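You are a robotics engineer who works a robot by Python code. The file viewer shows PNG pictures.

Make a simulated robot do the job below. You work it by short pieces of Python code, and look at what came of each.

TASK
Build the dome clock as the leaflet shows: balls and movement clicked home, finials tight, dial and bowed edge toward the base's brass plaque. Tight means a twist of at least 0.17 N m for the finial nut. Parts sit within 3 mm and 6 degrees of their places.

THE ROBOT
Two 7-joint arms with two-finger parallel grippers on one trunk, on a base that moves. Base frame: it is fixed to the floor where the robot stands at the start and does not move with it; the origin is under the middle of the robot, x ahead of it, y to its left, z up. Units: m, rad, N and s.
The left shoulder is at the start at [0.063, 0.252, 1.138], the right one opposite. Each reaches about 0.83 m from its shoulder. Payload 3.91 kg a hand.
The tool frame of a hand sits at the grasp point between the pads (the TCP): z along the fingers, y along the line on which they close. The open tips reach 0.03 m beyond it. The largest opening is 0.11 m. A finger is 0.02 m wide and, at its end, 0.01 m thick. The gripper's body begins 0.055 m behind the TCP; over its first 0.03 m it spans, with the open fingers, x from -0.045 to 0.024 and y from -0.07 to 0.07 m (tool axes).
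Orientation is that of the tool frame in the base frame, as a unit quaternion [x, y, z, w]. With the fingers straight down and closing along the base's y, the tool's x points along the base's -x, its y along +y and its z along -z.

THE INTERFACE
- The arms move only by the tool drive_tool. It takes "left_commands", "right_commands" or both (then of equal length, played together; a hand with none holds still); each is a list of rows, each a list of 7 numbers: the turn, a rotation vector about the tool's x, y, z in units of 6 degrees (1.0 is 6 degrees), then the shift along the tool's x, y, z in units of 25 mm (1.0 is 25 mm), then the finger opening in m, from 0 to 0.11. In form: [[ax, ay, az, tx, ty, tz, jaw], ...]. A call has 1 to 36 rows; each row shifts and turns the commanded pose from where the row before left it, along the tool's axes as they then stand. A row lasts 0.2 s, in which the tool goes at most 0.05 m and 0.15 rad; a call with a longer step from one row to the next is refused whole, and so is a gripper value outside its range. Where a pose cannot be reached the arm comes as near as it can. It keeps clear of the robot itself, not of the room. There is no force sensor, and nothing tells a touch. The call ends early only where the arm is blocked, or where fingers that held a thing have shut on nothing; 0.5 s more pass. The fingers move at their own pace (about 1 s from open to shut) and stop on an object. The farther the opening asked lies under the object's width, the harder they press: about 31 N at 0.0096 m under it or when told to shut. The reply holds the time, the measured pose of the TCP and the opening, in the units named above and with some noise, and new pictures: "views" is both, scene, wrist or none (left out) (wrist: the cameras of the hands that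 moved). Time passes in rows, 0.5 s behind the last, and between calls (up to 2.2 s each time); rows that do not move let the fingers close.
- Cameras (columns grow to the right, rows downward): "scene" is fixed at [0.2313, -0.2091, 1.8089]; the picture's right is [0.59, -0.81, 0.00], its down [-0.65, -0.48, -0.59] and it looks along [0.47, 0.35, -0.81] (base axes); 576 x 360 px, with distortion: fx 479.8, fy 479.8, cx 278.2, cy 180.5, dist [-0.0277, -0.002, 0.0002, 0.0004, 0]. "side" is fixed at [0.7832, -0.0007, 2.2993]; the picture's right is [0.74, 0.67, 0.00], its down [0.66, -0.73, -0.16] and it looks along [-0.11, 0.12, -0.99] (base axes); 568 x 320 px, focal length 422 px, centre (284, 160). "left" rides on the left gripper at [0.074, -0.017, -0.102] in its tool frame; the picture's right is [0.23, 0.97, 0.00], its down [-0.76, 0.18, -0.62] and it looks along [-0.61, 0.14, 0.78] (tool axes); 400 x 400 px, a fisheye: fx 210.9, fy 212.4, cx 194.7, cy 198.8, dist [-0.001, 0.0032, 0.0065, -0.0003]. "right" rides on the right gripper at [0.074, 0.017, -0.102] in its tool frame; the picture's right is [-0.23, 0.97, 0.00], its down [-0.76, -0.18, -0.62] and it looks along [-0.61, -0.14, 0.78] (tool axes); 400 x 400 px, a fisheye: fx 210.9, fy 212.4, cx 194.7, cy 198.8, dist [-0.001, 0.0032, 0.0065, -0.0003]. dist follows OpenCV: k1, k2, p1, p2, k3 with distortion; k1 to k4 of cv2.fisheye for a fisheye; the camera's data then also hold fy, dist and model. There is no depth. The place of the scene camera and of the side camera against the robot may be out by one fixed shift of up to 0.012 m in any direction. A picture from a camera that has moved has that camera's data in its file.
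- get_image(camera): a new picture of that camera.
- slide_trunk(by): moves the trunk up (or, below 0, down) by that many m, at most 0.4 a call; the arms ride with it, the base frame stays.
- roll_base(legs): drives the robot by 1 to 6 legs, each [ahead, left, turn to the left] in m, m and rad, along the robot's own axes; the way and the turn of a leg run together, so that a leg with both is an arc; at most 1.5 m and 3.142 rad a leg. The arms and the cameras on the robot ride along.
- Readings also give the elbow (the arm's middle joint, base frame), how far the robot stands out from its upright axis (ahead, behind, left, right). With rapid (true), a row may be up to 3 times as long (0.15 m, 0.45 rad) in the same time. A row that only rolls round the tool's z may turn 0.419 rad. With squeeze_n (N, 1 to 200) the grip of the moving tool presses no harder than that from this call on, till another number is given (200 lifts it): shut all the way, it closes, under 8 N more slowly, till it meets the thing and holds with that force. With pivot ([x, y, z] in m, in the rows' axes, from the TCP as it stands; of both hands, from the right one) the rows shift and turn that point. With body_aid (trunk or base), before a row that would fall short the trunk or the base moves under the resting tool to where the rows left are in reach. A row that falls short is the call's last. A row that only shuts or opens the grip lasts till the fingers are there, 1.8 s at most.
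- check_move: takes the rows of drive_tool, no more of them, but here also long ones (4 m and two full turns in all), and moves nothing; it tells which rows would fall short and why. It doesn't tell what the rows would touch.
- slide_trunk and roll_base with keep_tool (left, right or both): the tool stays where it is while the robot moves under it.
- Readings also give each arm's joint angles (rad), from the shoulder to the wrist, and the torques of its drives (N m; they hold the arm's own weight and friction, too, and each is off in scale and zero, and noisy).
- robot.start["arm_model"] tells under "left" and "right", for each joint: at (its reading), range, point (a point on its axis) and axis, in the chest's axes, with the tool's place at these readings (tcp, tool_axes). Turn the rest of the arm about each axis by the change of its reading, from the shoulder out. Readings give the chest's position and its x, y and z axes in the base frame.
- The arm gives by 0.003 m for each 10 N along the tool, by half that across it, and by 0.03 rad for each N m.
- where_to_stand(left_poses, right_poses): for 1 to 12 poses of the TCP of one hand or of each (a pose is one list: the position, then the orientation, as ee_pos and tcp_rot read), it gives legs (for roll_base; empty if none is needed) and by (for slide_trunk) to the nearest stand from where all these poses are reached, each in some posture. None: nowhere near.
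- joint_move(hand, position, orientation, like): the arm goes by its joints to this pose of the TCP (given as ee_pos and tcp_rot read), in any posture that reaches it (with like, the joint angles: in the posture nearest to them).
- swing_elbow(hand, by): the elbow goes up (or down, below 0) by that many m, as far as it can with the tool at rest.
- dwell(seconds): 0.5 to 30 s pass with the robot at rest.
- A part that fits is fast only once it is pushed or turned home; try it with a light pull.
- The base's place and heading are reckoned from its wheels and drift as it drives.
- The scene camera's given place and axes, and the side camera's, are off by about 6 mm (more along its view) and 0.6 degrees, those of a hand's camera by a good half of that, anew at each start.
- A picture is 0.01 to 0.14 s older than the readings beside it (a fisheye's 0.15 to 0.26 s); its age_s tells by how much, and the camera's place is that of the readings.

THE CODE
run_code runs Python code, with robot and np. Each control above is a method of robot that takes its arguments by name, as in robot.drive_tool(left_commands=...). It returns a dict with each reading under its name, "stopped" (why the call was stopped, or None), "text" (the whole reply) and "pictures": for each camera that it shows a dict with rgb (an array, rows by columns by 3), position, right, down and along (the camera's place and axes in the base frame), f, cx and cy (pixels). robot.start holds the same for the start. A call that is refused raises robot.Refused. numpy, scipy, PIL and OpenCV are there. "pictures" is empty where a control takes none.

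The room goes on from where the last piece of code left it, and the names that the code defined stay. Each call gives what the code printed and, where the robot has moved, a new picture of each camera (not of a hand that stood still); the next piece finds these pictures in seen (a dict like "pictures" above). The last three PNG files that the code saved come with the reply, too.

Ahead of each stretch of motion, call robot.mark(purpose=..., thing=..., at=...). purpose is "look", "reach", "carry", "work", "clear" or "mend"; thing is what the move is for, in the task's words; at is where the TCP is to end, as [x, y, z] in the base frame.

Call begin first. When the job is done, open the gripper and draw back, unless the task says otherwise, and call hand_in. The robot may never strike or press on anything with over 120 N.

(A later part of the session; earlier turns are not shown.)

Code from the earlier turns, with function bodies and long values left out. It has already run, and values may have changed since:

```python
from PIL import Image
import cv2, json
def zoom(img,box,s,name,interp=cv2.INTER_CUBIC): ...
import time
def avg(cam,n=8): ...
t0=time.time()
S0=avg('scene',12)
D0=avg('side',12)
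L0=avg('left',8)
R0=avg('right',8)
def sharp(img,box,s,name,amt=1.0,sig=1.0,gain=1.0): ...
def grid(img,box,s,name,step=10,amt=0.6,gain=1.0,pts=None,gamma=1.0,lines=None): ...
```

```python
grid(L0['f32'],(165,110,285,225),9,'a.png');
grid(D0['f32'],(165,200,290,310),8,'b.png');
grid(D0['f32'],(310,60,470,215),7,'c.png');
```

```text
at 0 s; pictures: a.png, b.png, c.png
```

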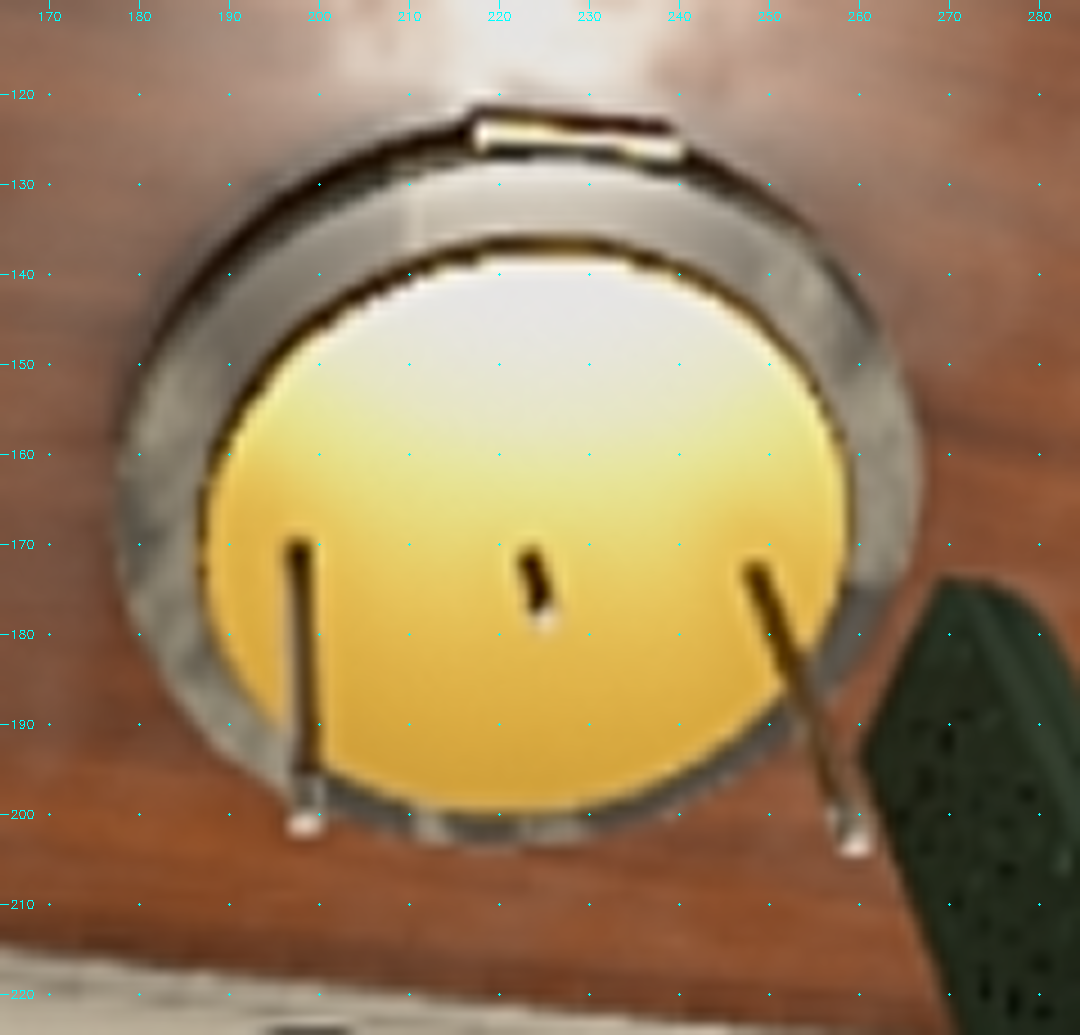

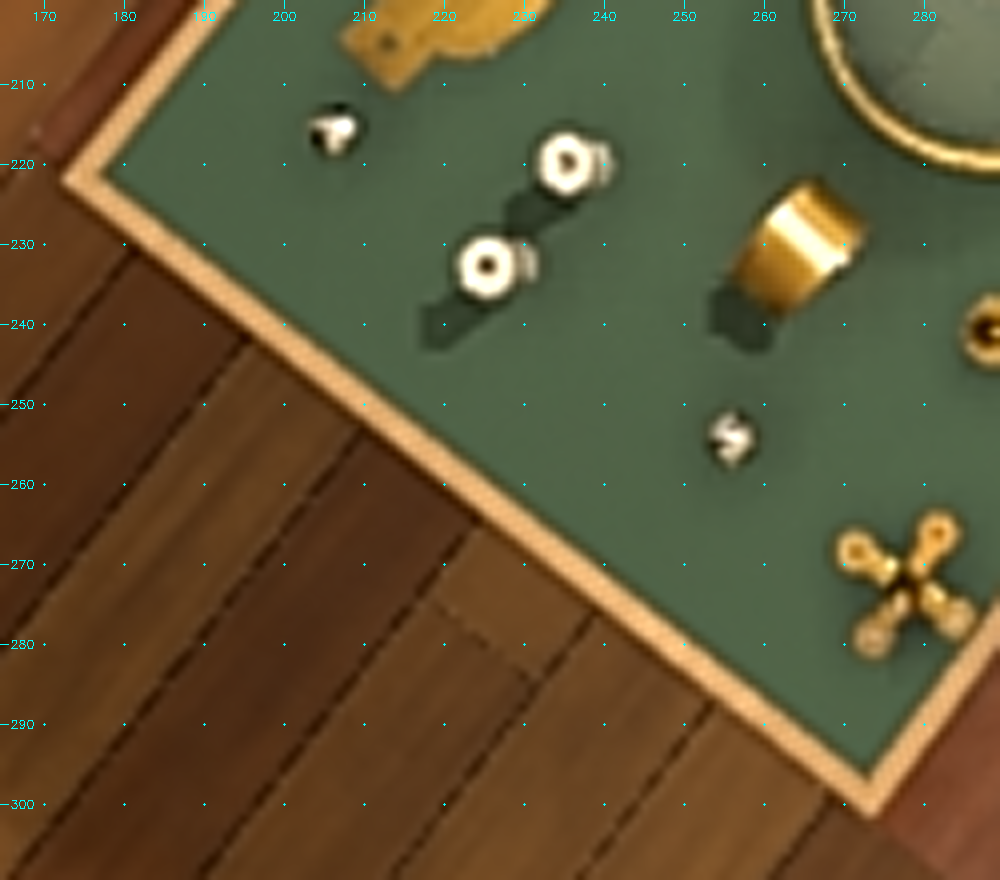

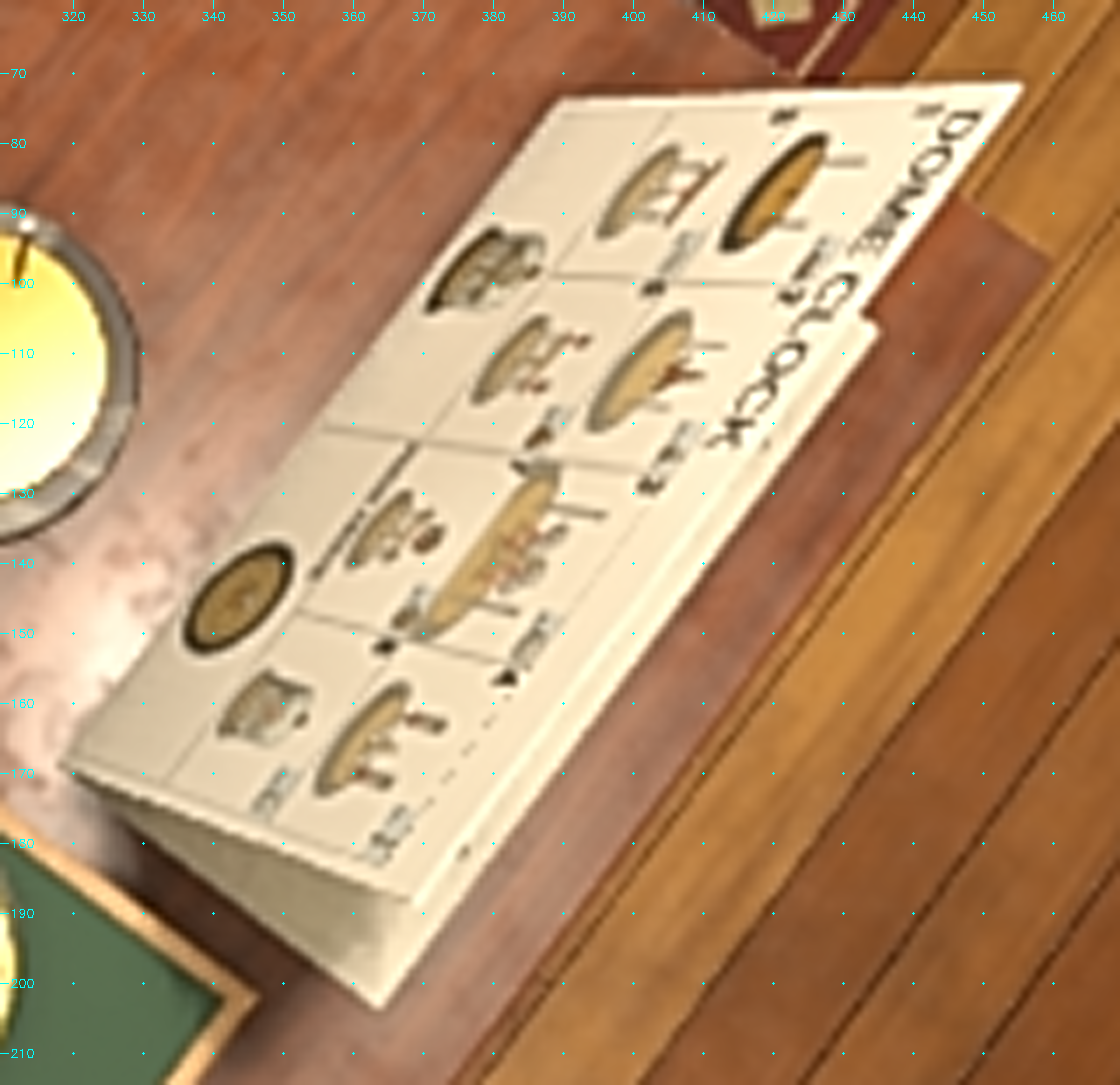

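```python
from scipy.spatial.transform import Rotation as Rot
from scipy.optimize import least_squares
np.set_printoptions(precision=4,suppress=True,linewidth=160)
CORR={k:np.zeros(6) for k in ['scene','side','left','right']}
V={}
def addview(name,p,cam):
    v=dict(p); v['cam']=cam
    R=np.stack([p['right'],p['down'],p['along']],1)
    u,s,vt=np.linalg.svd(R); v['R']=u@vt; v['p']=np.array(p['position'],float); v['d']=np.zeros(6)
    V[name]=v; return v
addview('S0',S0,'scene');addview('D0',D0,'side');addview('L0',L0,'left');addview('R0',R0,'right')
def pose(v,corr=None,d=None):
    c=(corr or CORR)[v['cam']]+(v['d'] if d is None else d)
    return v['R']@Rot.from_rotvec(c[:3]).as_matrix(), v['p']+v['R']@c[3:]
def proj(v,X,corr=None,d=None):
    if isinstance(v,str): v=V[v]
    R,p=pose(v,corr,d)
    X=np.asarray(X,float); c=(X-p)@R
    return projc(v,c)
def projc(v,c):
    fy=v.get('fy',v['f']); m=v.get('model')
    if m=='fisheye':
        r=np.hypot(c[...,0],c[...,1])+1e-12; th=np.arctan2(r,c[...,2]); k=v['dist']
        td=th*(1+k[0]*th**2+k[1]*th**4+k[2]*th**6+k[3]*th**8)
        x=c[...,0]/r*td;y=c[...,1]/r*td
    else:
        x=c[...,0]/c[...,2];y=c[...,1]/c[...,2]
        if m=='radial':
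            k1,k2,p1,p2,k3=v['dist'];r2=x*x+y*y;s=1+k1*r2+k2*r2**2+k3*r2**3
            x,y=x*s+2*p1*x*y+p2*(r2+2*x*x),y*s+p1*(r2+2*y*y)+2*p2*x*y
    return np.stack([v['f']*x+v['cx']-.5,fy*y+v['cy']-.5],-1)
def rayc(v,uv):
    uv=np.asarray(uv,float)
    fy=v.get('fy',v['f']); m=v.get('model')
    x=(uv[...,0]+.5-v['cx'])/v['f'];y=(uv[...,1]+.5-v['cy'])/fy
    if m=='fisheye':
        td=np.hypot(x,y)+1e-12;th=td.copy();k=v['dist']
        for i in range(12): th=td/(1+k[0]*th**2+k[1]*th**4+k[2]*th**6+k[3]*th**8)
        d=np.stack([x/td*np.sin(th),y/td*np.sin(th),np.cos(th)],-1)
    else:
        if m=='radial':
            k1,k2,p1,p2,k3=v['dist'];x0,y0=x,y
            for i in range(10):
                r2=x*x+y*y;s=1+k1*r2+k2*r2**2+k3*r2**3
                x,y=(x0-2*p1*x*y-p2*(r2+2*x*x))/s,(y0-p1*(r2+2*y*y)-2*p2*x*y)/s
        d=np.stack([x,y,np.ones_like(x)],-1); d/=np.linalg.norm(d,axis=-1,keepdims=True)
    return d
def ray(v,uv):
    if isinstance(v,str): v=V[v]
    R,p=pose(v); return p,rayc(v,uv)@R.T
def onz(v,uv,z):
    p,d=ray(v,uv); return p+d*((z-p[2])/d[...,2])[...,None]
def tri(obs):
    A=np.zeros((3,3));b=np.zeros(3)
    for k,uv in obs.items():
        p,d=ray(k,uv);M=np.eye(3)-np.outer(d,d);A+=M;b+=M@p
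    X=np.linalg.solve(A,b)
    r=least_squares(lambda X:np.concatenate([proj(k,X)-uv for k,uv in obs.items()]),X)
    return r.x,r.fun
OBS={
'trayNL':{'D0':(246.6,127.5),'L0':(143.2,89.2),'R0':(358.7,105.6)},
'trayNR':{'D0':(171.8,222.1),'R0':(161.8,150.7)},
'trayFR':{'D0':(273.6,302),'S0':(455.8,220)},
'trayFL':{'D0':(346.6,202),'S0':(301.6,146.3)},
'ballA':{'D0':(259.8,153.1),'S0':(240.7,252.9),'L0':(115,139.9),'R0':(343.3,152.3)},
'ballB':{'D0':(274.1,162.4),'S0':(253.7,231.9),'L0':(119.8,166.7),'R0':(342.4,174.0)},
'ballC':{'D0':(206.2,215.8),'L0':(7.3,130.8),'R0':(217.5,176.5)},
'ballD':{'D0':(255.8,254.2),'S0':(397,245.3),'L0':(30.2,202.6)},
'pil1':{'D0':(235.4,219.8),'S0':(355.6,262.6),'L0':(17,182.6)},
'pil2':{'D0':(225.3,232.7),'S0':(379,275.5),'L0':(2.3,181)},
'plH1':{'D0':(233.4,183.8),'S0':(293.4,289.3),'L0':(55.4,131.8)},
'plH2':{'D0':(213,204.8),'L0':(20.8,127.2),'R0':(237.6,167.5)},
'plP1':{'D0':(225.3,191.6),'L0':(40,131.2),'R0':(269,164.8)},
'plP2':{'D0':(220.6,196.8),'L0':(31.4,130.2),'R0':(256.5,166.5)},
'rodRt':{'D0':(297.6,116),'S0':(186.5,180.1),'L0':(198.4,200.8)},
'rodRb':{'D0':(296.8,123.4),'S0':(192.5,203.2),'L0':(197.6,170.3)},
'rodLt':{'D0':(313.4,91.5),'L0':(259.6,203.2)},
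'rodLb':{'D0':(311.8,99.9),'L0':(248.3,172.8)},
'pint':{'S0':(172.2,189.6),'L0':(225,178.4)},
'pinb':{'D0':(304.3,111.5),'S0':(174.2,194.9),'L0':(223.3,171.4)},
'leafNR':{'D0':(317.6,168.7),'S0':(259.5,180.5),'L0':(154,214),'R0':(354.5,204)},
'leafTR':{'D0':(368.5,188.5),'S0':(297,56.6)},
'knob':{'D0':(289.3,192.6),'S0':(310.4,157.3)},
'fin1':{'D0':(289.1,240.9),'S0':(367.7,204.5)},
'fin2':{'D0':(300.6,252.6),'S0':(380.4,189.5)},
'penA':{'D0':(271.5,268.4),'S0':(411.5,224.3)},
'penB':{'D0':(281.8,266.1),'S0':(404.7,211.8)},
'penC':{'D0':(273.6,279.2),'S0':(425.6,220.6)},
'penT':{'D0':(277.4,272.8),'S0':(421.6,200.8)},
}
for k,o in OBS.items():
    X,r=tri(o);print(k,X,r.round(1))
```

```text
trayNL [0.451  0.1665 0.8855] [-2.5  0.1  1.1  0.1 -0.4  1.2]
trayNR [ 0.4866 -0.2378  0.869 ] [-1.3  1.   1.  -0.2]
trayFR [ 0.9136 -0.1981  0.8909] [-0.9  1.6 -1.2 -0.3]
trayFL [0.8817 0.2005 0.8953] [-0.5  1.8 -1.4 -0.3]
ballA [0.5522 0.1299 0.898 ] [-1.5  1.  -2.3  4.6  1.7  2.1 -0.1  3.4]
ballB [0.6108 0.1407 0.894 ] [-0.7  0.9 -2.1  4.1  1.5  2.  -0.4  2.9]
ballC [ 0.5569 -0.1447  0.8943] [-2.8  0.3  1.9 -0.9  0.6  1.8]
ballD [ 0.7689 -0.1251  0.901 ] [-1.2  1.3 -1.2  1.6  1.1  2.5]
pil1 [ 0.6502 -0.0844  0.962 ] [-1.2  1.2 -1.4  2.3  1.   3. ]
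pil2 [ 0.6541 -0.1341  0.9627] [-1.1  1.1 -1.3  1.8  0.9  2.6]
plH1 [ 0.5566 -0.0045  0.8969] [-1.2  0.7 -1.7  2.7  0.7  3.5]
plH2 [ 0.5481 -0.1033  0.8893] [-2.6  0.2  1.8 -0.8  0.4  1.7]
plP1 [ 0.55   -0.0425  0.8961] [-2.3  0.1  1.6 -0.7  0.2  1.7]
plP2 [ 0.5499 -0.0671  0.8949] [-2.6  0.4  1.7 -0.9  0.4  1.8]
rodRt [0.5838 0.2917 0.9913] [ 0.5  2.3 -1.6  4.6  0.9  3.2]
rodRb [0.5828 0.291  0.9051] [ 0.1  1.4 -1.7  4.2  0.6  3.6]
rodLt [0.5623 0.389  0.9882] [-0.4  1.   0.6  0.1]
rodLb [0.5622 0.3897 0.8952] [-0.5  1.1  0.7  0.1]
pint [0.5823 0.3457 0.9128] [0.1 4.1 1.2 3.2]
pinb [0.5746 0.3398 0.9038] [ 0.2  1.5 -1.7  4.5  0.7  3.7]
leafNR [0.7367 0.2239 0.8779] [-0.2  1.8 -2.3  3.4  1.5  1.9 -1.   2.4]
leafTR [0.8847 0.2279 1.1603] [-0.7  2.6 -2.  -0.4]
knob [0.7284 0.0827 1.093 ] [-0.6  2.  -1.4 -0.3]
fin1 [ 0.8229 -0.0211  0.9055] [-0.7  1.6 -1.2 -0.3]
fin2 [ 0.8751 -0.024   0.9065] [-0.7  1.6 -1.2 -0.3]
penA [ 0.8383 -0.124   0.9004] [-0.8  1.6 -1.2 -0.3]
penB [ 0.8584 -0.0966  0.9005] [-0.8  1.6 -1.2 -0.3]
penC [ 0.8659 -0.1447  0.8996] [-0.8  1.6 -1.2 -0.3]
penT [ 0.8589 -0.1192  0.9653] [-1.3  2.6 -1.9 -0.5]
at 0 s; pictures: none, as the robot has not moved
```

```python
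CAMS=['scene','side','left','right']
SIG={'scene':[.008]*3+[.009]*3,'side':[.008]*3+[.009]*3,'left':[.005]*3+[.003]*3,'right':[.005]*3+[.003]*3}
EXTRA=[]
def BA(OBS,extra=None,verbose=True,pxs=0.45,vs=(.002,.0004)):
    global PT
    names=list(OBS); X0=np.array([tri(OBS[k])[0] for k in names])
    vn=sorted({v for o in OBS.values() for v in o if V[v]['cam'] in('left','right')})
    byv={}
    for i,k in enumerate(names):
        for v,uv in OBS[k].items(): byv.setdefault(v,[]).append((i,uv))
    byv={v:(np.array([a for a,b in l]),np.array([b for a,b in l],float)) for v,l in byv.items()}
    def unpack(x):
        c={k:x[6*i:6*i+6] for i,k in enumerate(CAMS)}
        d={k:x[24+6*i:30+6*i] for i,k in enumerate(vn)}
        return c,d,x[24+6*len(vn):].reshape(-1,3)
    def f(x):
        c,d,X=unpack(x);r=[]
        for v,(ii,uv) in byv.items(): r.append(((proj(v,X[ii],c,d.get(v))-uv)/pxs).ravel())
        for k in CAMS: r.append(c[k]/SIG[k])
        for k in vn: r.append(d[k]/([vs[0]]*3+[vs[1]]*3))
        if extra: r.append(np.array(extra(dict(zip(names,X)),c)))
        return np.concatenate(r)
    x0=np.concatenate([CORR[k] for k in CAMS]+[V[k]['d'] for k in vn]+[X0.ravel()])
    s=least_squares(f,x0,loss='soft_l1',f_scale=2,x_scale=.001)
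    c,d,X=unpack(s.x);CORR.update(c)
    for k in vn: V[k]['d']=d[k]
    PT=dict(zip(names,X))
    cov=np.linalg.inv(s.jac.T@s.jac);sd=np.sqrt(np.diag(cov));cs,ds,Xs=unpack(sd)
    for k in CAMS: print(k,c[k],cs[k])
    if verbose:
        for i,k in enumerate(names): print(k,X[i],(Xs[i]*1000).round(1),{v:tuple((proj(v,X[i])-uv).round(1).tolist()) for v,uv in OBS[k].items()})
    return s
def extra(P,c):
    r=[]
    for g,s in ((['trayNL','trayNR','trayFR','trayFL'],.001),(['ballA','ballB','ballC','ballD'],.0005),(['pil1','pil2'],.0003),(['plH1','plH2'],.0003),(['plP1','plP2'],.0003),(['rodRt','rodLt'],.0003),(['rodRb','rodLb','pinb'],.0005),(['penA','penB','penC'],.0005),(['fin1','fin2'],.0005)):
        z=np.array([P[k][2] for k in g]); r+=list((z-z.mean())/s)
    for a,b in(('rodRt','rodRb'),('rodLt','rodLb'),('pint','pinb')): r+=list((P[a]-P[b])[:2]/.0003)
    r+=list(((P['rodRb']+P['rodLb'])/2-P['pinb'])[:2]/.0003)
    return r
s=BA(OBS,extra)
```

```text
scene [-0.003  -0.0025 -0.0093 -0.0054  0.0099 -0.0045] [0.0047 0.0043 0.0035 0.0046 0.0051 0.0043]
side [ 0.002  -0.0033  0.0032 -0.0054  0.0032 -0.0005] [0.0039 0.0047 0.0039 0.0068 0.0056 0.007 ]
left [-0.0012  0.0002  0.0046  0.0005 -0.0006  0.0001] [0.004  0.0037 0.0035 0.0025 0.0024 0.0024]
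right [-0.0034 -0.0008 -0.0024  0.0008  0.0019  0.0006] [0.0046 0.0042 0.0036 0.0025 0.0025 0.0024]
trayNL [0.4506 0.1662 0.8859] [2.6 2.6 3.9] {'D0': (0.1, 0.1), 'L0': (-0.0, 0.1), 'R0': (-0.1, -0.2)}
trayNR [ 0.4831 -0.2362  0.8857] [2.9 3.3 4.1] {'D0': (0.2, -0.0), 'R0': (-0.1, -0.1)}
trayFR [ 0.9045 -0.2007  0.8855] [4.7 3.4 4.1] {'D0': (-0.0, -0.2), 'S0': (0.1, -0.0)}
trayFL [0.8718 0.1997 0.8854] [4.4 3.2 4.1] {'D0': (-0.2, -0.1), 'S0': (0.1, -0.2)}
ballA [0.5469 0.1281 0.8978] [2.8 2.5 3.9] {'D0': (0.0, 0.3), 'S0': (0.0, -0.0), 'L0': (0.3, -0.2), 'R0': (-0.3, 0.0)}
ballB [0.6034 0.1383 0.8974] [3.  2.6 3.9] {'D0': (0.1, -0.3), 'S0': (-0.0, -0.2), 'L0': (-0.5, -0.0), 'R0': (0.2, -0.0)}
ballC [ 0.555  -0.1452  0.8976] [3.  2.8 3.9] {'D0': (-0.3, 0.1), 'L0': (0.0, -0.1), 'R0': (0.1, 0.2)}
ballD [ 0.7608 -0.1269  0.8976] [3.8 2.9 3.9] {'D0': (-0.0, -0.1), 'S0': (0.1, 0.2), 'L0': (0.2, 0.2)}
pil1 [ 0.6425 -0.0862  0.959 ] [3.2 2.7 3.6] {'D0': (-0.0, -0.1), 'S0': (-0.0, 0.1), 'L0': (-0.0, 0.2)}
pil2 [ 0.6465 -0.1362  0.959 ] [3.2 2.8 3.6] {'D0': (0.2, -0.1), 'S0': (0.1, -0.0), 'L0': (-0.0, -0.1)}
plH1 [ 0.5496 -0.0069  0.892 ] [2.9 2.5 3.9] {'D0': (0.0, -0.0), 'S0': (0.0, 0.1), 'L0': (0.1, 0.1)}
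plH2 [ 0.5464 -0.1041  0.892 ] [2.9 2.7 3.9] {'D0': (-0.1, 0.1), 'L0': (-0.0, -0.0), 'R0': (0.1, 0.0)}
plP1 [ 0.5487 -0.0435  0.8977] [2.9 2.5 3.8] {'D0': (0.3, 0.0), 'L0': (0.0, -0.1), 'R0': (-0.1, -0.0)}
plP2 [ 0.5483 -0.0679  0.8977] [2.9 2.6 3.8] {'D0': (-0.1, 0.2), 'L0': (-0.1, -0.2), 'R0': (0.2, 0.1)}
rodRt [0.5729 0.288  0.9973] [3.  2.9 3.5] {'D0': (0.1, 0.2), 'S0': (-0.1, 0.0), 'L0': (0.0, 0.1)}
rodRb [0.5729 0.288  0.9088] [3.  2.9 4.1] {'D0': (0.2, -0.2), 'S0': (-0.1, 0.1), 'L0': (-0.1, -0.1)}
rodLt [0.556  0.3833 0.9973] [3.  3.4 3.5] {'D0': (-0.0, -0.1), 'L0': (0.1, -0.1)}
rodLb [0.5559 0.3833 0.9087] [3.  3.5 4.1] {'D0': (-0.2, -0.1), 'L0': (-0.1, 0.2)}
pint [0.5643 0.3358 0.9319] [3.  3.2 4.1] {'S0': (0.3, -0.2), 'L0': (-0.1, -0.1)}
pinb [0.5644 0.3357 0.9088] [3.  3.2 4.1] {'D0': (0.0, -0.1), 'S0': (0.1, 0.3), 'L0': (0.1, 0.1)}
leafNR [0.7265 0.2203 0.8823] [3.7 2.9 4.3] {'D0': (-0.1, 0.2), 'S0': (-0.3, -0.0), 'L0': (0.0, 0.1), 'R0': (-0.2, 0.1)}
leafTR [0.8765 0.2291 1.1494] [4.4 3.2 3.6] {'D0': (-0.0, 0.0), 'S0': (-0.0, -0.0)}
knob [0.7189 0.0818 1.0832] [3.5 2.7 3.9] {'D0': (0.0, -0.0), 'S0': (0.0, 0.0)}
fin1 [ 0.8134 -0.0233  0.8971] [4.1 2.9 4.5] {'D0': (-0.1, -0.0), 'S0': (0.0, -0.1)}
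fin2 [ 0.8665 -0.0259  0.8971] [4.4 3.  4.5] {'D0': (0.1, -0.1), 'S0': (0.1, 0.1)}
penA [ 0.8294 -0.1267  0.8928] [4.2 3.1 4.4] {'D0': (0.0, -0.0), 'S0': (0.0, 0.0)}
penB [ 0.8494 -0.0991  0.8928] [4.3 3.  4.4] {'D0': (0.0, -0.0), 'S0': (0.0, 0.0)}
penC [ 0.8569 -0.1473  0.8928] [4.4 3.2 4.4] {'D0': (0.0, -0.1), 'S0': (0.0, -0.0)}
penT [ 0.8505 -0.1216  0.9576] [4.5 3.1 4.7] {'D0': (-0.3, 0.9), 'S0': (-0.5, -0.1)}
at 0 s; pictures: none, as the robot has not moved
```

```python
print(onz('D0',(212,127),0.05),onz('D0',(185,156),0.05))
def Rdown(yaw=0,tilt=0):
    R0=np.array([[-1,0,0],[0,1,0],[0,0,-1.]])
    return Rot.from_euler('z',yaw,degrees=True).as_matrix()@Rot.from_euler('y',-tilt,degrees=True).as_matrix()@R0
def PQ(p,R): return [float(x) for x in list(p)+list(Rot.from_matrix(R).as_quat())]
poses=[PQ([.853,-.123,.95],Rdown()),PQ([.8665,-.026,.925],Rdown()),PQ([.555,-.145,.92],Rdown()),PQ([.564,.336,.95],Rdown()),PQ([.556,.383,1.03],Rdown()),PQ([.564,.336,1.28],Rdown())]
for ps in (poses[:5],poses):
    print(robot.where_to_stand(left_poses=ps))
    print(robot.where_to_stand(right_poses=ps))
grid(D0['f32'],(0,0,300,270),4,'a.png',step=20);
grid(R0['f32'],(0,0,400,260),3,'b.png',step=20,gamma=.7);
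grid(L0['f32'],(0,0,400,290),3,'c.png',step=20,gamma=.7);
```

```text
[0.1103 0.1442 0.05  ] [ 0.1118 -0.0708  0.05  ]
{'stopped': None, 'text': 'legs: [[0.15, 0.0, 0.0], [0.0, 0.0, -1.047]]\nby: 0.0', 'legs': [[0.15, 0.0, 0.0], [0.0, 0.0, -1.047]], 'by': 0.0, 'pictures': {}}
{'stopped': None, 'text': 'legs: [[0.075, 0.075, 0.0], [0.0, 0.0, 1.047]]\nby: 0.0', 'legs': [[0.075, 0.075, 0.0], [0.0, 0.0, 1.047]], 'by': 0.0, 'pictures': {}}
{'stopped': None, 'text': 'legs: [[0.15, 0.0, 0.0], [0.0, 0.0, -1.047]]\nby: 0.0', 'legs': [[0.15, 0.0, 0.0], [0.0, 0.0, -1.047]], 'by': 0.0, 'pictures': {}}
{'stopped': None, 'text': 'legs: [[0.15, 0.0, 0.0], [0.0, 0.0, 1.571]]\nby: 0.0', 'legs': [[0.15, 0.0, 0.0], [0.0, 0.0, 1.571]], 'by': 0.0, 'pictures': {}}
at 0 s; pictures: scene, side, a.png, b.png, c.png
```

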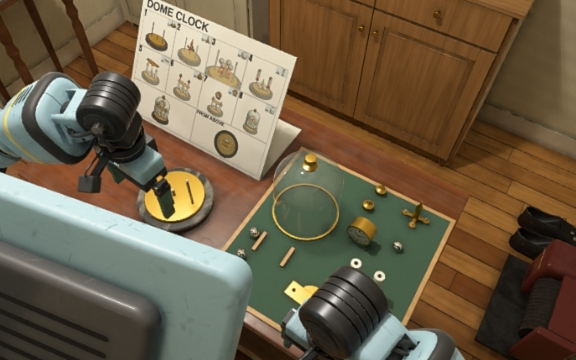

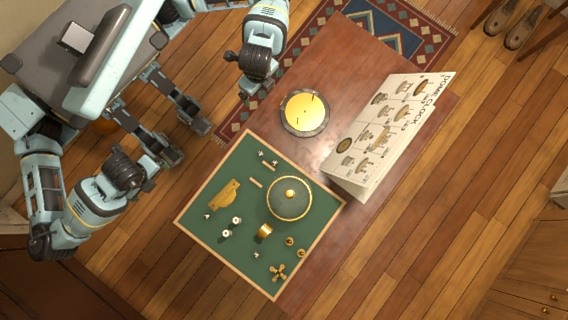

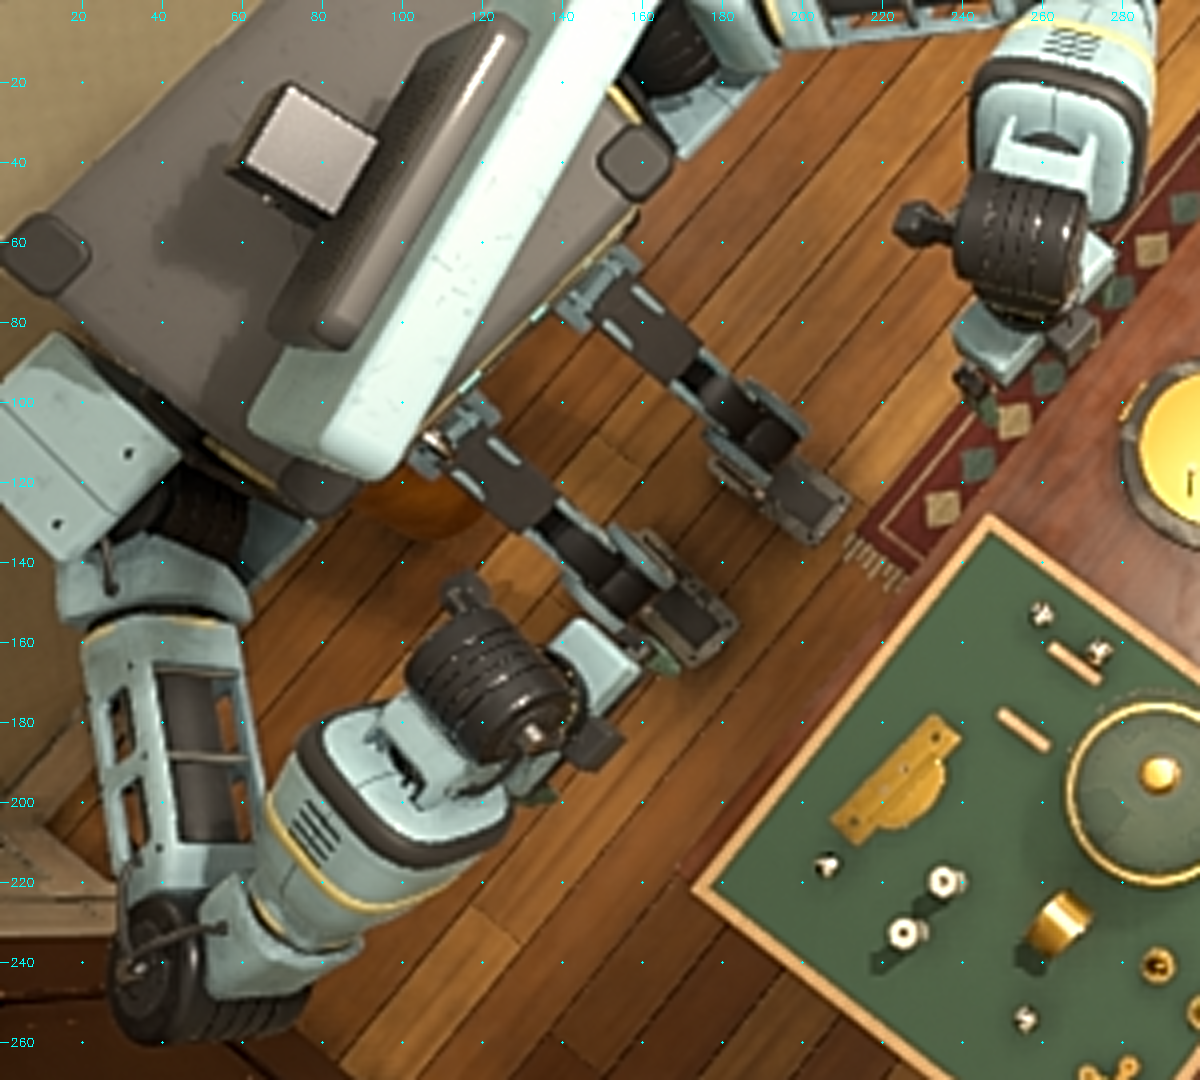

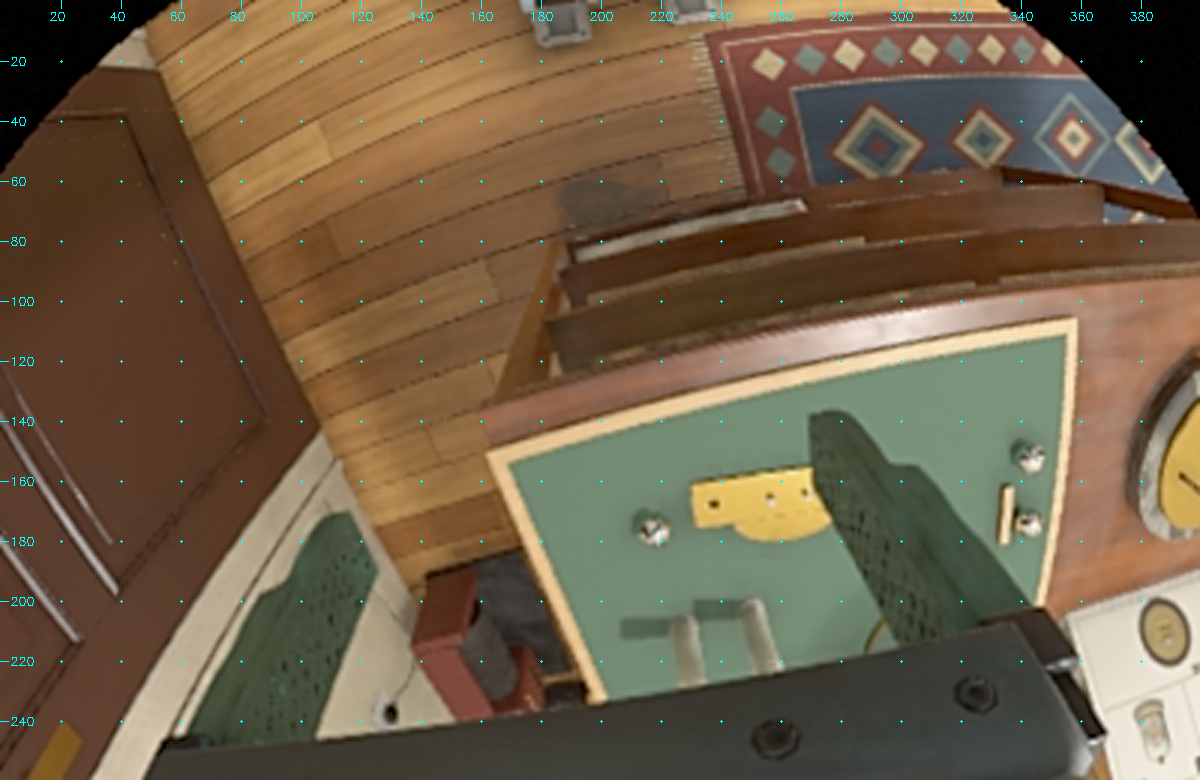

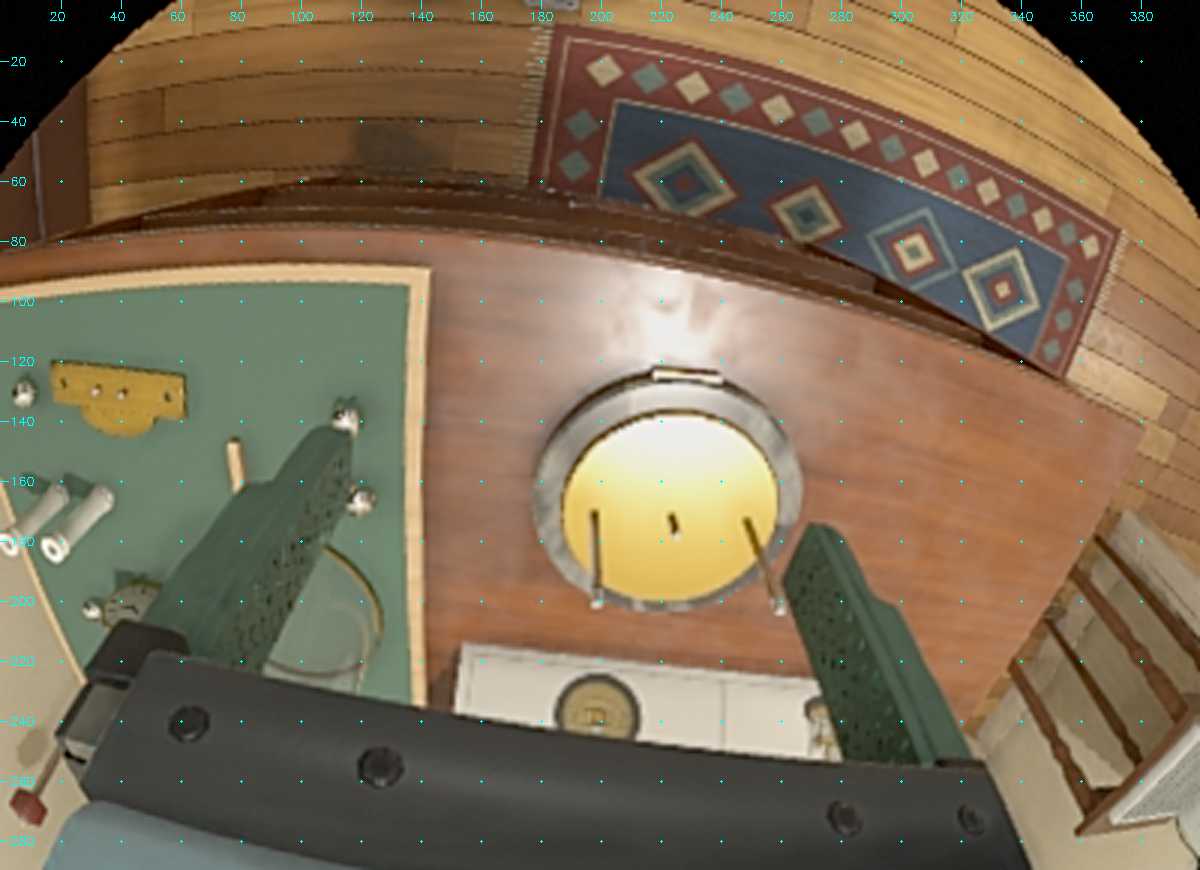

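```python
AM=robot.start['arm_model']
def rotm(a,t):
    K=np.array([[0,-a[2],a[1]],[a[2],0,-a[0]],[-a[1],a[0],0]]);return np.eye(3)+np.sin(t)*K+(1-np.cos(t))*K@K
AMn={h:dict(at=np.array(m['at']),pt=np.array(m['point']),ax=np.array(m['axis'])/np.linalg.norm(m['axis'],axis=1,keepdims=True),tcp=np.array(m['tcp']),R=np.array(m['tool_axes']).T,rng=np.array(m['range'])) for h,m in AM.items()}
def fk(h,q,full=False):
    m=AMn[h];R=np.eye(3);t=np.zeros(3);ps=[];ax=[]
    for i in range(7):
        ps.append(R@m['pt'][i]+t);ax.append(R@m['ax'][i])
        Ri=rotm(m['ax'][i],q[i]-m['at'][i]);t=t+R@(m['pt'][i]-Ri@m['pt'][i]);R=R@Ri
    p=R@m['tcp']+t;Rt=R@m['R']
    return (p,Rt,np.array(ps),np.array(ax)) if full else (p,Rt)
def ik(h,p,R,q0,chest,it=60):
    cp,cR=chest;p=cR.T@(np.array(p)-cp);R=cR.T@R;q=np.array(q0,float);rng=AMn[h]['rng']
    for i in range(it):
        pc,Rc,ps,ax=fk(h,q,True)
        e=np.r_[p-pc,.2*Rot.from_matrix(R@Rc.T).as_rotvec()]
        if np.linalg.norm(e)<2e-4:break
        J=np.vstack([np.cross(ax,pc-ps).T,.2*ax.T])
        for k in range(3):
            dq=J.T@np.linalg.solve(J@J.T+1e-4*np.eye(6),e)
            bad=((q<=rng[:,0]+1e-6)&(dq<0))|((q>=rng[:,1]-1e-6)&(dq>0))
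            if not bad.any():break
            J[:,bad]=0
        dq*=min(1,.3/np.abs(dq).max());q=np.clip(q+dq,rng[:,0],rng[:,1])
    return q,np.linalg.norm(e),cp+cR@ps[3]
C0=(np.array(robot.start['chest position']),np.array(robot.start['chest axes']).T)
def chest_at(x,y,hd):
    Rz=Rot.from_euler('z',hd,degrees=True).as_matrix();return (Rz@C0[0]+[x,y,0],Rz@C0[1])
def follow(h,q,chest,seq,pr=True):
    out=[]
    for name,p,R in seq:
        pc,Rc=fk(h,q);pc=chest[0]+chest[1]@pc;Rc=chest[1]@Rc
        rv=Rot.from_matrix(R@Rc.T).as_rotvec();em=0
        for s in np.linspace(0,1,11)[1:]:
            q,e,el=ik(h,pc+(np.array(p)-pc)*s,Rot.from_rotvec(rv*s).as_matrix()@Rc,q,chest);em=max(em,e)
        if pr:print('  %-8s'%name,q.round(2),'err %.3f max %.3f'%(e,em),'elbow',el.round(2))
    return q
for st in [(0.17,0.1,20),(0.19,0.12,10),(0.15,0.12,20)]:
    ch=chest_at(*st);print(st,ch[0]+ch[1]@[.02,-.252,0],ch[0]+ch[1]@[.02,.252,0])
    seq=[('pend',[.853,-.123,.95],Rdown(10)),('up',[.853,-.123,1.1],Rdown(10)),('fin',[.8665,-.026,.925],Rdown(0)),('ballC',[.555,-.145,.92],Rdown(10)),('plate',[.548,-.055,.92],Rdown(-90)),('plate',[.548,-.055,.92],Rdown(0)),('ballA',[.547,.128,.92],Rdown(10)),('base',[.564,.336,.95],Rdown(10)),('base',[.564,.336,.95],Rdown(100)),('rodL',[.556,.383,1.03],Rdown(10)),('rodL',[.556,.383,1.12],Rdown(10))]
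    follow('right',robot.start['right_joint angles'],ch,seq)
```

```text
(0.17, 0.1, 20) [ 0.3156 -0.1153  1.138 ] [0.1432 0.3583 1.138 ]
  pend     [ 1.81  0.99 -1.21  1.35  1.41 -1.71  0.5 ] err 0.000 max 0.000 elbow [ 0.6  -0.29  1.1 ]
  up       [ 2.1   0.91 -1.17  1.22  1.45 -2.01  0.47] err 0.000 max 0.000 elbow [ 0.61 -0.27  1.16]
  fin      [ 1.81  0.75 -1.24  1.22  1.36 -1.68  0.78] err 0.000 max 0.000 elbow [ 0.63 -0.22  1.09]
  ballC    [ 1.53  1.64 -1.2   2.51  1.51 -1.47  1.06] err 0.010 max 0.010 elbow [ 0.44 -0.43  1.14]
  plate    [ 0.87  1.   -0.39  2.51  1.35 -2.01  3.  ] err 0.017 max 0.017 elbow [ 0.5  -0.34  0.97]
  plate    [ 1.    1.01 -0.52  2.51  1.38 -2.01  1.54] err 0.010 max 0.010 elbow [ 0.52 -0.33  0.99]
  ballA    [ 1.48  0.49 -1.09  2.23  1.28 -2.01  1.73] err 0.000 max 0.000 elbow [ 0.61 -0.15  0.99]
  base     [ 1.71 -0.08 -1.18  1.47  1.18 -1.93  1.59] err 0.000 max 0.000 elbow [0.59 0.04 1.04]
  base     [ 1.82 -0.05 -1.31  1.47  1.32 -1.81  0.06] err 0.000 max 0.000 elbow [0.61 0.04 1.07]
  rodL     [ 1.9  -0.25 -1.12  1.22  1.27 -1.97  1.56] err 0.000 max 0.000 elbow [0.57 0.1  1.11]
  rodL     [ 2.14 -0.28 -1.1   1.09  1.45 -2.01  1.54] err 0.000 max 0.000 elbow [0.57 0.1  1.18]
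(0.19, 0.12, 10) [ 0.296  -0.1173  1.138 ] [0.2085 0.379  1.138 ]
  pend     [ 1.86  0.75 -1.25  1.23  1.38 -1.71  0.45] err 0.000 max 0.000 elbow [ 0.59 -0.28  1.1 ]
  up       [ 2.13  0.68 -1.21  1.1   1.44 -1.97  0.41] err 0.000 max 0.000 elbow [ 0.6  -0.25  1.17]
  fin      [ 1.85  0.52 -1.28  1.09  1.34 -1.67  0.71] err 0.000 max 0.000 elbow [ 0.62 -0.2   1.09]
  ballC    [ 1.59  1.42 -1.22  2.49  1.46 -1.57  1.06] err 0.000 max 0.000 elbow [ 0.42 -0.42  1.11]
  plate    [ 1.12  0.9  -0.68  2.49  1.32 -2.01  3.  ] err 0.009 max 0.009 elbow [ 0.49 -0.34  0.98]
  plate    [ 1.24  0.94 -0.81  2.5   1.35 -1.96  1.52] err 0.000 max 0.000 elbow [ 0.5  -0.34  1.  ]
  ballA    [ 1.52  0.34 -1.16  2.17  1.26 -2.    1.66] err 0.000 max 0.000 elbow [ 0.59 -0.15  0.99]
  base     [ 1.72 -0.24 -1.23  1.41  1.18 -1.91  1.53] err 0.000 max 0.000 elbow [0.58 0.04 1.05]
  base     [ 1.83 -0.21 -1.35  1.41  1.32 -1.8   0.  ] err 0.000 max 0.000 elbow [0.59 0.03 1.08]
  rodL     [ 1.97 -0.4  -1.22  1.15  1.36 -1.89  1.51] err 0.000 max 0.000 elbow [0.56 0.09 1.13]
  rodL     [ 2.31 -0.4  -1.31  1.01  1.71 -1.83  1.46] err 0.000 max 0.000 elbow [0.55 0.09 1.23]
(0.15, 0.12, 20) [ 0.2956 -0.0953  1.138 ] [0.1232 0.3783 1.138 ]
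  pend     [ 1.83  0.96 -1.21  1.23  1.4  -1.7   0.4 ] err 0.000 max 0.000 elbow [ 0.58 -0.27  1.1 ]
  up       [ 2.11  0.88 -1.18  1.09  1.4  -2.    0.36] err 0.000 max 0.000 elbow [ 0.6  -0.24  1.17]
  fin      [ 1.82  0.74 -1.23  1.11  1.34 -1.67  0.68] err 0.000 max 0.000 elbow [ 0.61 -0.2   1.09]
  ballC    [ 1.54  1.69 -1.22  2.48  1.49 -1.44  0.98] err 0.000 max 0.000 elbow [ 0.4  -0.41  1.15]
  plate    [ 0.86  1.05 -0.36  2.51  1.34 -2.    3.  ] err 0.000 max 0.000 elbow [ 0.48 -0.33  0.99]
  plate    [ 0.94  1.13 -0.47  2.51  1.37 -1.91  1.45] err 0.000 max 0.000 elbow [ 0.48 -0.34  1.01]
  ballA    [ 1.45  0.56 -1.04  2.23  1.28 -2.01  1.64] err 0.000 max 0.000 elbow [ 0.59 -0.15  0.99]
  base     [ 1.7  -0.02 -1.16  1.51  1.18 -1.94  1.56] err 0.000 max 0.000 elbow [0.58 0.04 1.04]
  base     [ 1.81  0.02 -1.29  1.51  1.32 -1.82  0.03] err 0.000 max 0.000 elbow [0.6  0.04 1.07]
  rodL     [ 1.89 -0.19 -1.11  1.27  1.27 -1.99  1.53] err 0.000 max 0.000 elbow [0.57 0.1  1.1 ]
  rodL     [ 2.13 -0.21 -1.11  1.14  1.47 -2.01  1.52] err 0.000 max 0.000 elbow [0.56 0.1  1.18]
at 0 s; pictures: none, as the robot has not moved
```

```python
def rows_from(p0,R0,poses):
    rows=[]
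    for p,R,j in poses:
        rv=Rot.from_matrix(R0.T@R).as_rotvec()/np.radians(6); t=R0.T@(np.array(p)-p0)/.025
        rows.append([float(x) for x in (*rv,*t,j)]);p0=np.array(p);R0=R
    return rows
def cur(r,h): return np.array(r[h+'_ee_pos']),Rot.from_quat(r[h+'_tcp_rot']).as_matrix()
def sim_check(st,h,seq):
    Rz=Rot.from_euler('z',st[2],degrees=True).as_matrix()
    ps=[(Rz.T@(np.array(p)-[st[0],st[1],0]),Rz.T@R,.05) for n,p,R in seq]
    p0,R0=cur(robot.start,h)
    r=robot.check_move(**{h+'_commands':rows_from(p0,R0,ps)});r.pop('pictures');return r
seq=[('pend',[.853,-.123,.95],Rdown(10)),('up',[.853,-.123,1.1],Rdown(10)),('fin',[.8665,-.026,.925],Rdown(0)),('ballC',[.555,-.145,.92],Rdown(10)),('plate',[.548,-.055,.92],Rdown(-90)),('plate',[.548,-.055,.92],Rdown(0)),('ballA',[.547,.128,.92],Rdown(10)),('base',[.564,.336,.95],Rdown(10)),('base',[.564,.336,.95],Rdown(100)),('rodL',[.556,.383,1.03],Rdown(10)),('rodL',[.556,.383,1.12],Rdown(10))]
for st in [(0.17,0.1,20),(0.15,0.12,20),(0.12,0.12,30)]:
    print(st,sim_check(st,'right',seq))
# elbow swivel ranges
def swivel(h,p,R,ch,q0):
    out=[]
    q,e,el=ik(h,p,R,q0,ch,200)
    for sg in(1,-1):
        qq=q.copy();nprev=None
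        for i in range(80):
            pc,Rc,ps,ax=fk(h,qq,True);J=np.vstack([np.cross(ax,pc-ps).T,ax.T]);n=np.linalg.svd(J)[2][-1]
            if nprev is None: n=n*np.sign(n[0])*sg
            elif n@nprev<0:n=-n
            nprev=n;q2=qq+.05*n
            if (q2<AMn[h]['rng'][:,0]).any() or (q2>AMn[h]['rng'][:,1]).any():break
            qq,e,el=ik(h,p,R,q2,ch)
        out.append((el.round(2),qq.round(2)))
    return out
ch=chest_at(.15,.12,20)
for n,p,R in seq: print(n,swivel('right',p,R,ch,robot.start['right_joint angles']))
```

```text
(0.17, 0.1, 20) {'stopped': None, 'text': 'right hand would fall short: row 4, 5, 6, 11 (row 4: joint 4 at its end (1 is at the shoulder); short by 0.014 m and 0.0 rad; the last pose is in reach with the trunk moved by 0.05 m; with body_aid the robot looks for a place from which the rows are in reach)', 'right hand would fall short': 'row 4, 5, 6, 11 (row 4: joint 4 at its end (1 is at the shoulder); short by 0.014 m and 0.0 rad; the last pose is in reach with the trunk moved by 0.05 m; with body_aid the robot looks for a place from which the rows are in reach)'}
(0.15, 0.12, 20) {'stopped': None, 'text': 'every row is in reach', 'every row is in reach': ''}
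(0.12, 0.12, 30) {'stopped': None, 'text': 'right hand would fall short: row 5, 6 (row 5: joint 4 at its end (1 is at the shoulder); short by 0.041 m and 0.785 rad; another posture of the arm reaches the last pose; with body_aid the robot looks for a place from which the rows are in reach)', 'right hand would fall short': 'row 5, 6 (row 5: joint 4 at its end (1 is at the shoulder); short by 0.041 m and 0.785 rad; another posture of the arm reaches the last pose; with body_aid the robot looks for a place from which the rows are in reach)'}
pend [(array([ 0.58, -0.23,  1.24]), array([ 2.56,  0.81, -2.56,  1.23,  2.14, -1.19,  0.3 ])), (array([ 0.58, -0.22,  1.03]), array([ 1.48,  0.76, -0.48,  1.23,  0.9 , -2.01,  0.26]))]
up [(array([ 0.56, -0.22,  1.3 ]), array([ 2.78,  0.74, -2.54,  1.09,  2.23, -1.49,  0.23])), (array([ 0.6 , -0.24,  1.17]), array([ 2.11,  0.88, -1.16,  1.09,  1.39, -2.  ,  0.36]))]
fin [(array([ 0.61, -0.16,  1.23]), array([ 2.44,  0.57, -2.55,  1.11,  2.27, -1.13,  0.55])), (array([ 0.6 , -0.14,  1.01]), array([ 1.5 ,  0.49, -0.42,  1.11,  0.68, -2.  ,  0.47]))]
ballC [(array([ 0.4 , -0.41,  1.08]), array([ 2.96,  1.78, -2.52,  2.48,  1.44, -1.68,  0.95])), (array([ 0.46, -0.24,  1.39]), array([ 0.17,  2.54, -0.38,  2.48,  1.85, -0.42,  0.85]))]
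plate [(array([ 0.48, -0.33,  0.99]), array([ 0.86,  1.06, -0.36,  2.51,  1.34, -2.  ,  3.  ])), (array([ 0.48, -0.33,  0.99]), array([ 0.86,  1.06, -0.36,  2.51,  1.34, -2.  ,  3.  ]))]
plate [(array([ 0.51, -0.34,  1.22]), array([ 2.82,  1.2 , -2.56,  2.51,  1.53, -1.22,  1.53])), (array([ 0.48, -0.33,  0.99]), array([ 0.86,  1.05, -0.35,  2.51,  1.34, -2.  ,  1.43]))]
ballA [(array([ 0.55, -0.06,  1.36]), array([ 2.83,  0.21, -2.55,  2.23,  2.02, -0.61,  1.54])), (array([ 0.59, -0.15,  0.99]), array([ 1.47,  0.57, -1.06,  2.23,  1.29, -1.99,  1.65]))]
base [(array([0.47, 0.11, 1.33]), array([ 2.8 , -0.36, -2.53,  1.51,  2.83, -0.81,  1.06])), (array([0.57, 0.05, 1.03]), array([ 1.65, -0.04, -1.1 ,  1.51,  1.11, -2.  ,  1.53]))]
base [(array([0.47, 0.11, 1.33]), array([ 2.8 , -0.36, -2.53,  1.51,  2.84, -0.81, -0.52])), (array([0.58, 0.05, 1.03]), array([ 1.65, -0.04, -1.1 ,  1.51,  1.12, -1.99, -0.04]))]
rodL [(array([0.46, 0.11, 1.34]), array([ 2.83, -0.37, -2.41,  1.27,  2.83, -1.08,  1.09])), (array([0.57, 0.1 , 1.1 ]), array([ 1.89, -0.19, -1.11,  1.27,  1.27, -1.99,  1.53]))]
rodL [(array([0.45, 0.1 , 1.36]), array([ 2.92, -0.33, -2.34,  1.14,  2.85, -1.31,  1.07])), (array([0.56, 0.1 , 1.18]), array([ 2.14, -0.2 , -1.13,  1.14,  1.49, -2.  ,  1.52]))]
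at 0 s; pictures: scene, side
```

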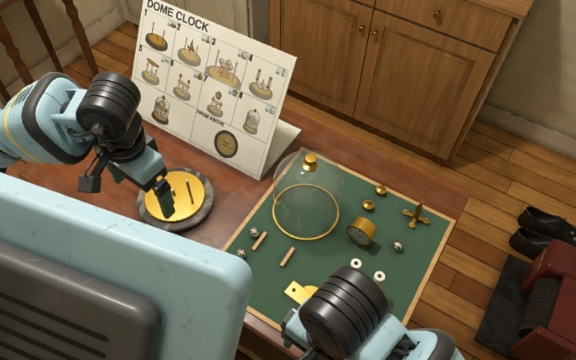

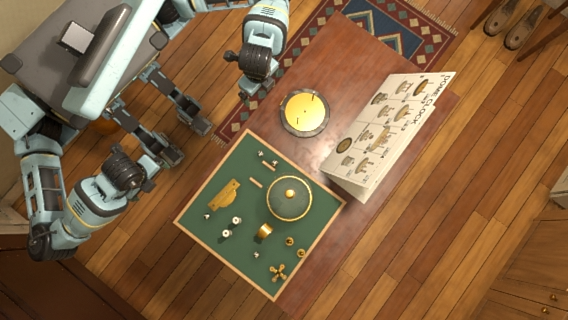

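```python
for st in [(0.15,0.14,15),(0.14,0.14,20)]:
    print(st,sim_check(st,'right',seq)['text'])
    for yaw,tilt in [(10,0),(40,30),(40,45),(70,45)]:
        sq=[('k',[.72,.082,1.09],Rdown(yaw,tilt)),('k',[.72,.082,1.27],Rdown(yaw,tilt)),('k',[.564,.336,1.28],Rdown(yaw,tilt)),('k',[.564,.336,1.1],Rdown(yaw,tilt))]
        print(' dome',yaw,tilt,sim_check(st,'right',sq)['text'])
    sq=[('plate',[.548,-.055,.98],Rdown(88)),('plate',[.548,-.055,.916],Rdown(88)),('plate',[.548,-.055,1.05],Rdown(88)),('b',[.56,.14,1.06],Rdown(0)),('b',[.564,.336,1.06],Rdown(-80)),('b',[.564,.336,1.01],Rdown(-80))]
    print(' plate',sim_check(st,'right',sq)['text'])
    sq=[('l',[.50,.49,1.05],Rdown(65,-35)),('l',[.505,.47,.96],Rdown(115,-70))]
    print(' left',sim_check(st,'left',sq)['text'])
    follow('left',robot.start['left_joint angles'],chest_at(*st),sq)
```

```text
(0.15, 0.14, 15) every row is in reach
 dome 10 0 every row is in reach
 dome 40 30 every row is in reach
 dome 40 45 right hand would fall short: row 3 (row 3: the arm would meet the robot's body; short by 0.028 m and 0.0 rad; another posture of the arm reaches the last pose; with body_aid the robot looks for a place from which the rows are in reach)
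 dome 70 45 every row is in reach
 plate every row is in reach
 left every row is in reach
  l        [ 1.97  1.01 -1.28  1.79 -0.94  1.72 -1.37] err 0.000 max 0.000 elbow [0.27 0.71 1.13]
  l        [ 1.46  1.37 -1.29  2.05 -0.54  0.69 -1.46] err 0.000 max 0.000 elbow [0.15 0.73 1.09]
(0.14, 0.14, 20) every row is in reach
 dome 10 0 every row is in reach
 dome 40 30 every row is in reach
 dome 40 45 right hand would fall short: row 3 (row 3: the arm would meet the robot's body; short by 0.097 m and 0.0 rad; another posture of the arm reaches the last pose; with body_aid the robot looks for a place from which the rows are in reach)
 dome 70 45 every row is in reach
 plate every row is in reach
 left every row is in reach
  l        [ 1.98  0.83 -1.29  1.65 -0.97  1.75 -1.41] err 0.000 max 0.000 elbow [0.27 0.7  1.13]
  l        [ 1.45  1.18 -1.22  1.95 -0.68  0.76 -1.33] err 0.000 max 0.000 elbow [0.14 0.72 1.06]
at 0 s; pictures: scene, side
```

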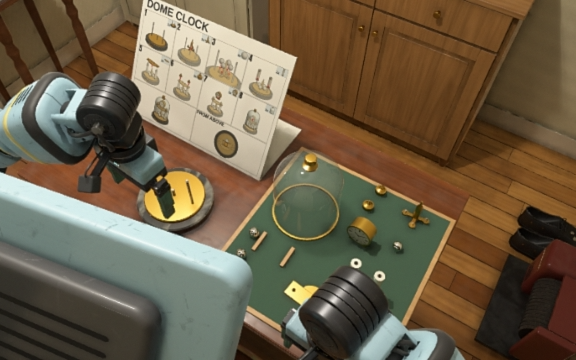

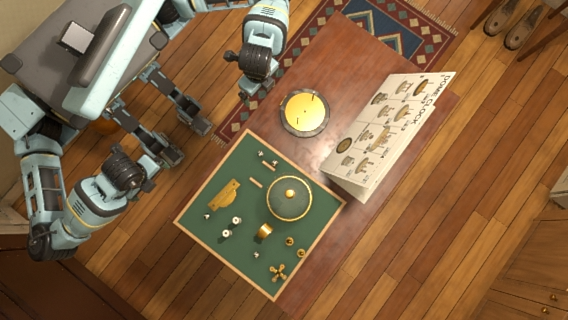

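```python
NR=PT['leafNR'];TR=PT['leafTR'];NL=onz('D0',(389.3,73.3),NR[2]);TL=onz('D0',(456,71),TR[2]);print(NL,TL,np.linalg.norm(NL-NR),np.linalg.norm(TR-NR))
def rect(v,o,ex,ey,w,h,res,img=None):
    xs=np.arange(0,w,res);ys=np.arange(0,h,res)
    X=np.array(o)+xs[None,:,None]*np.array(ex)+ys[:,None,None]*np.array(ey)
    uv=proj(v,X).astype(np.float32)
    return cv2.remap(V[v]['f32'] if img is None else img,uv[...,0],uv[...,1],cv2.INTER_LANCZOS4)
def save(im,n): Image.fromarray(np.clip(im,0,255).astype(np.uint8)).save(n)
unit=lambda a:np.array(a,float)/np.linalg.norm(a)
im=S0['f32'];im=im+.7*(im-cv2.GaussianBlur(im,(0,0),1))
save(rect('S0',TL,unit(TR-TL),unit(NR-TR),.41,.31,.0003,im),'a.png')
import pickle
def dump(): pickle.dump(dict(V=V,CORR=CORR,OBS=OBS),open('state.pkl','wb'))
dump()
```

```text
[0.6925 0.6457 0.8823] [0.8474 0.6548 1.1494] 0.4267953890949858 0.3064364404349417
at 0 s; pictures: a.png
```

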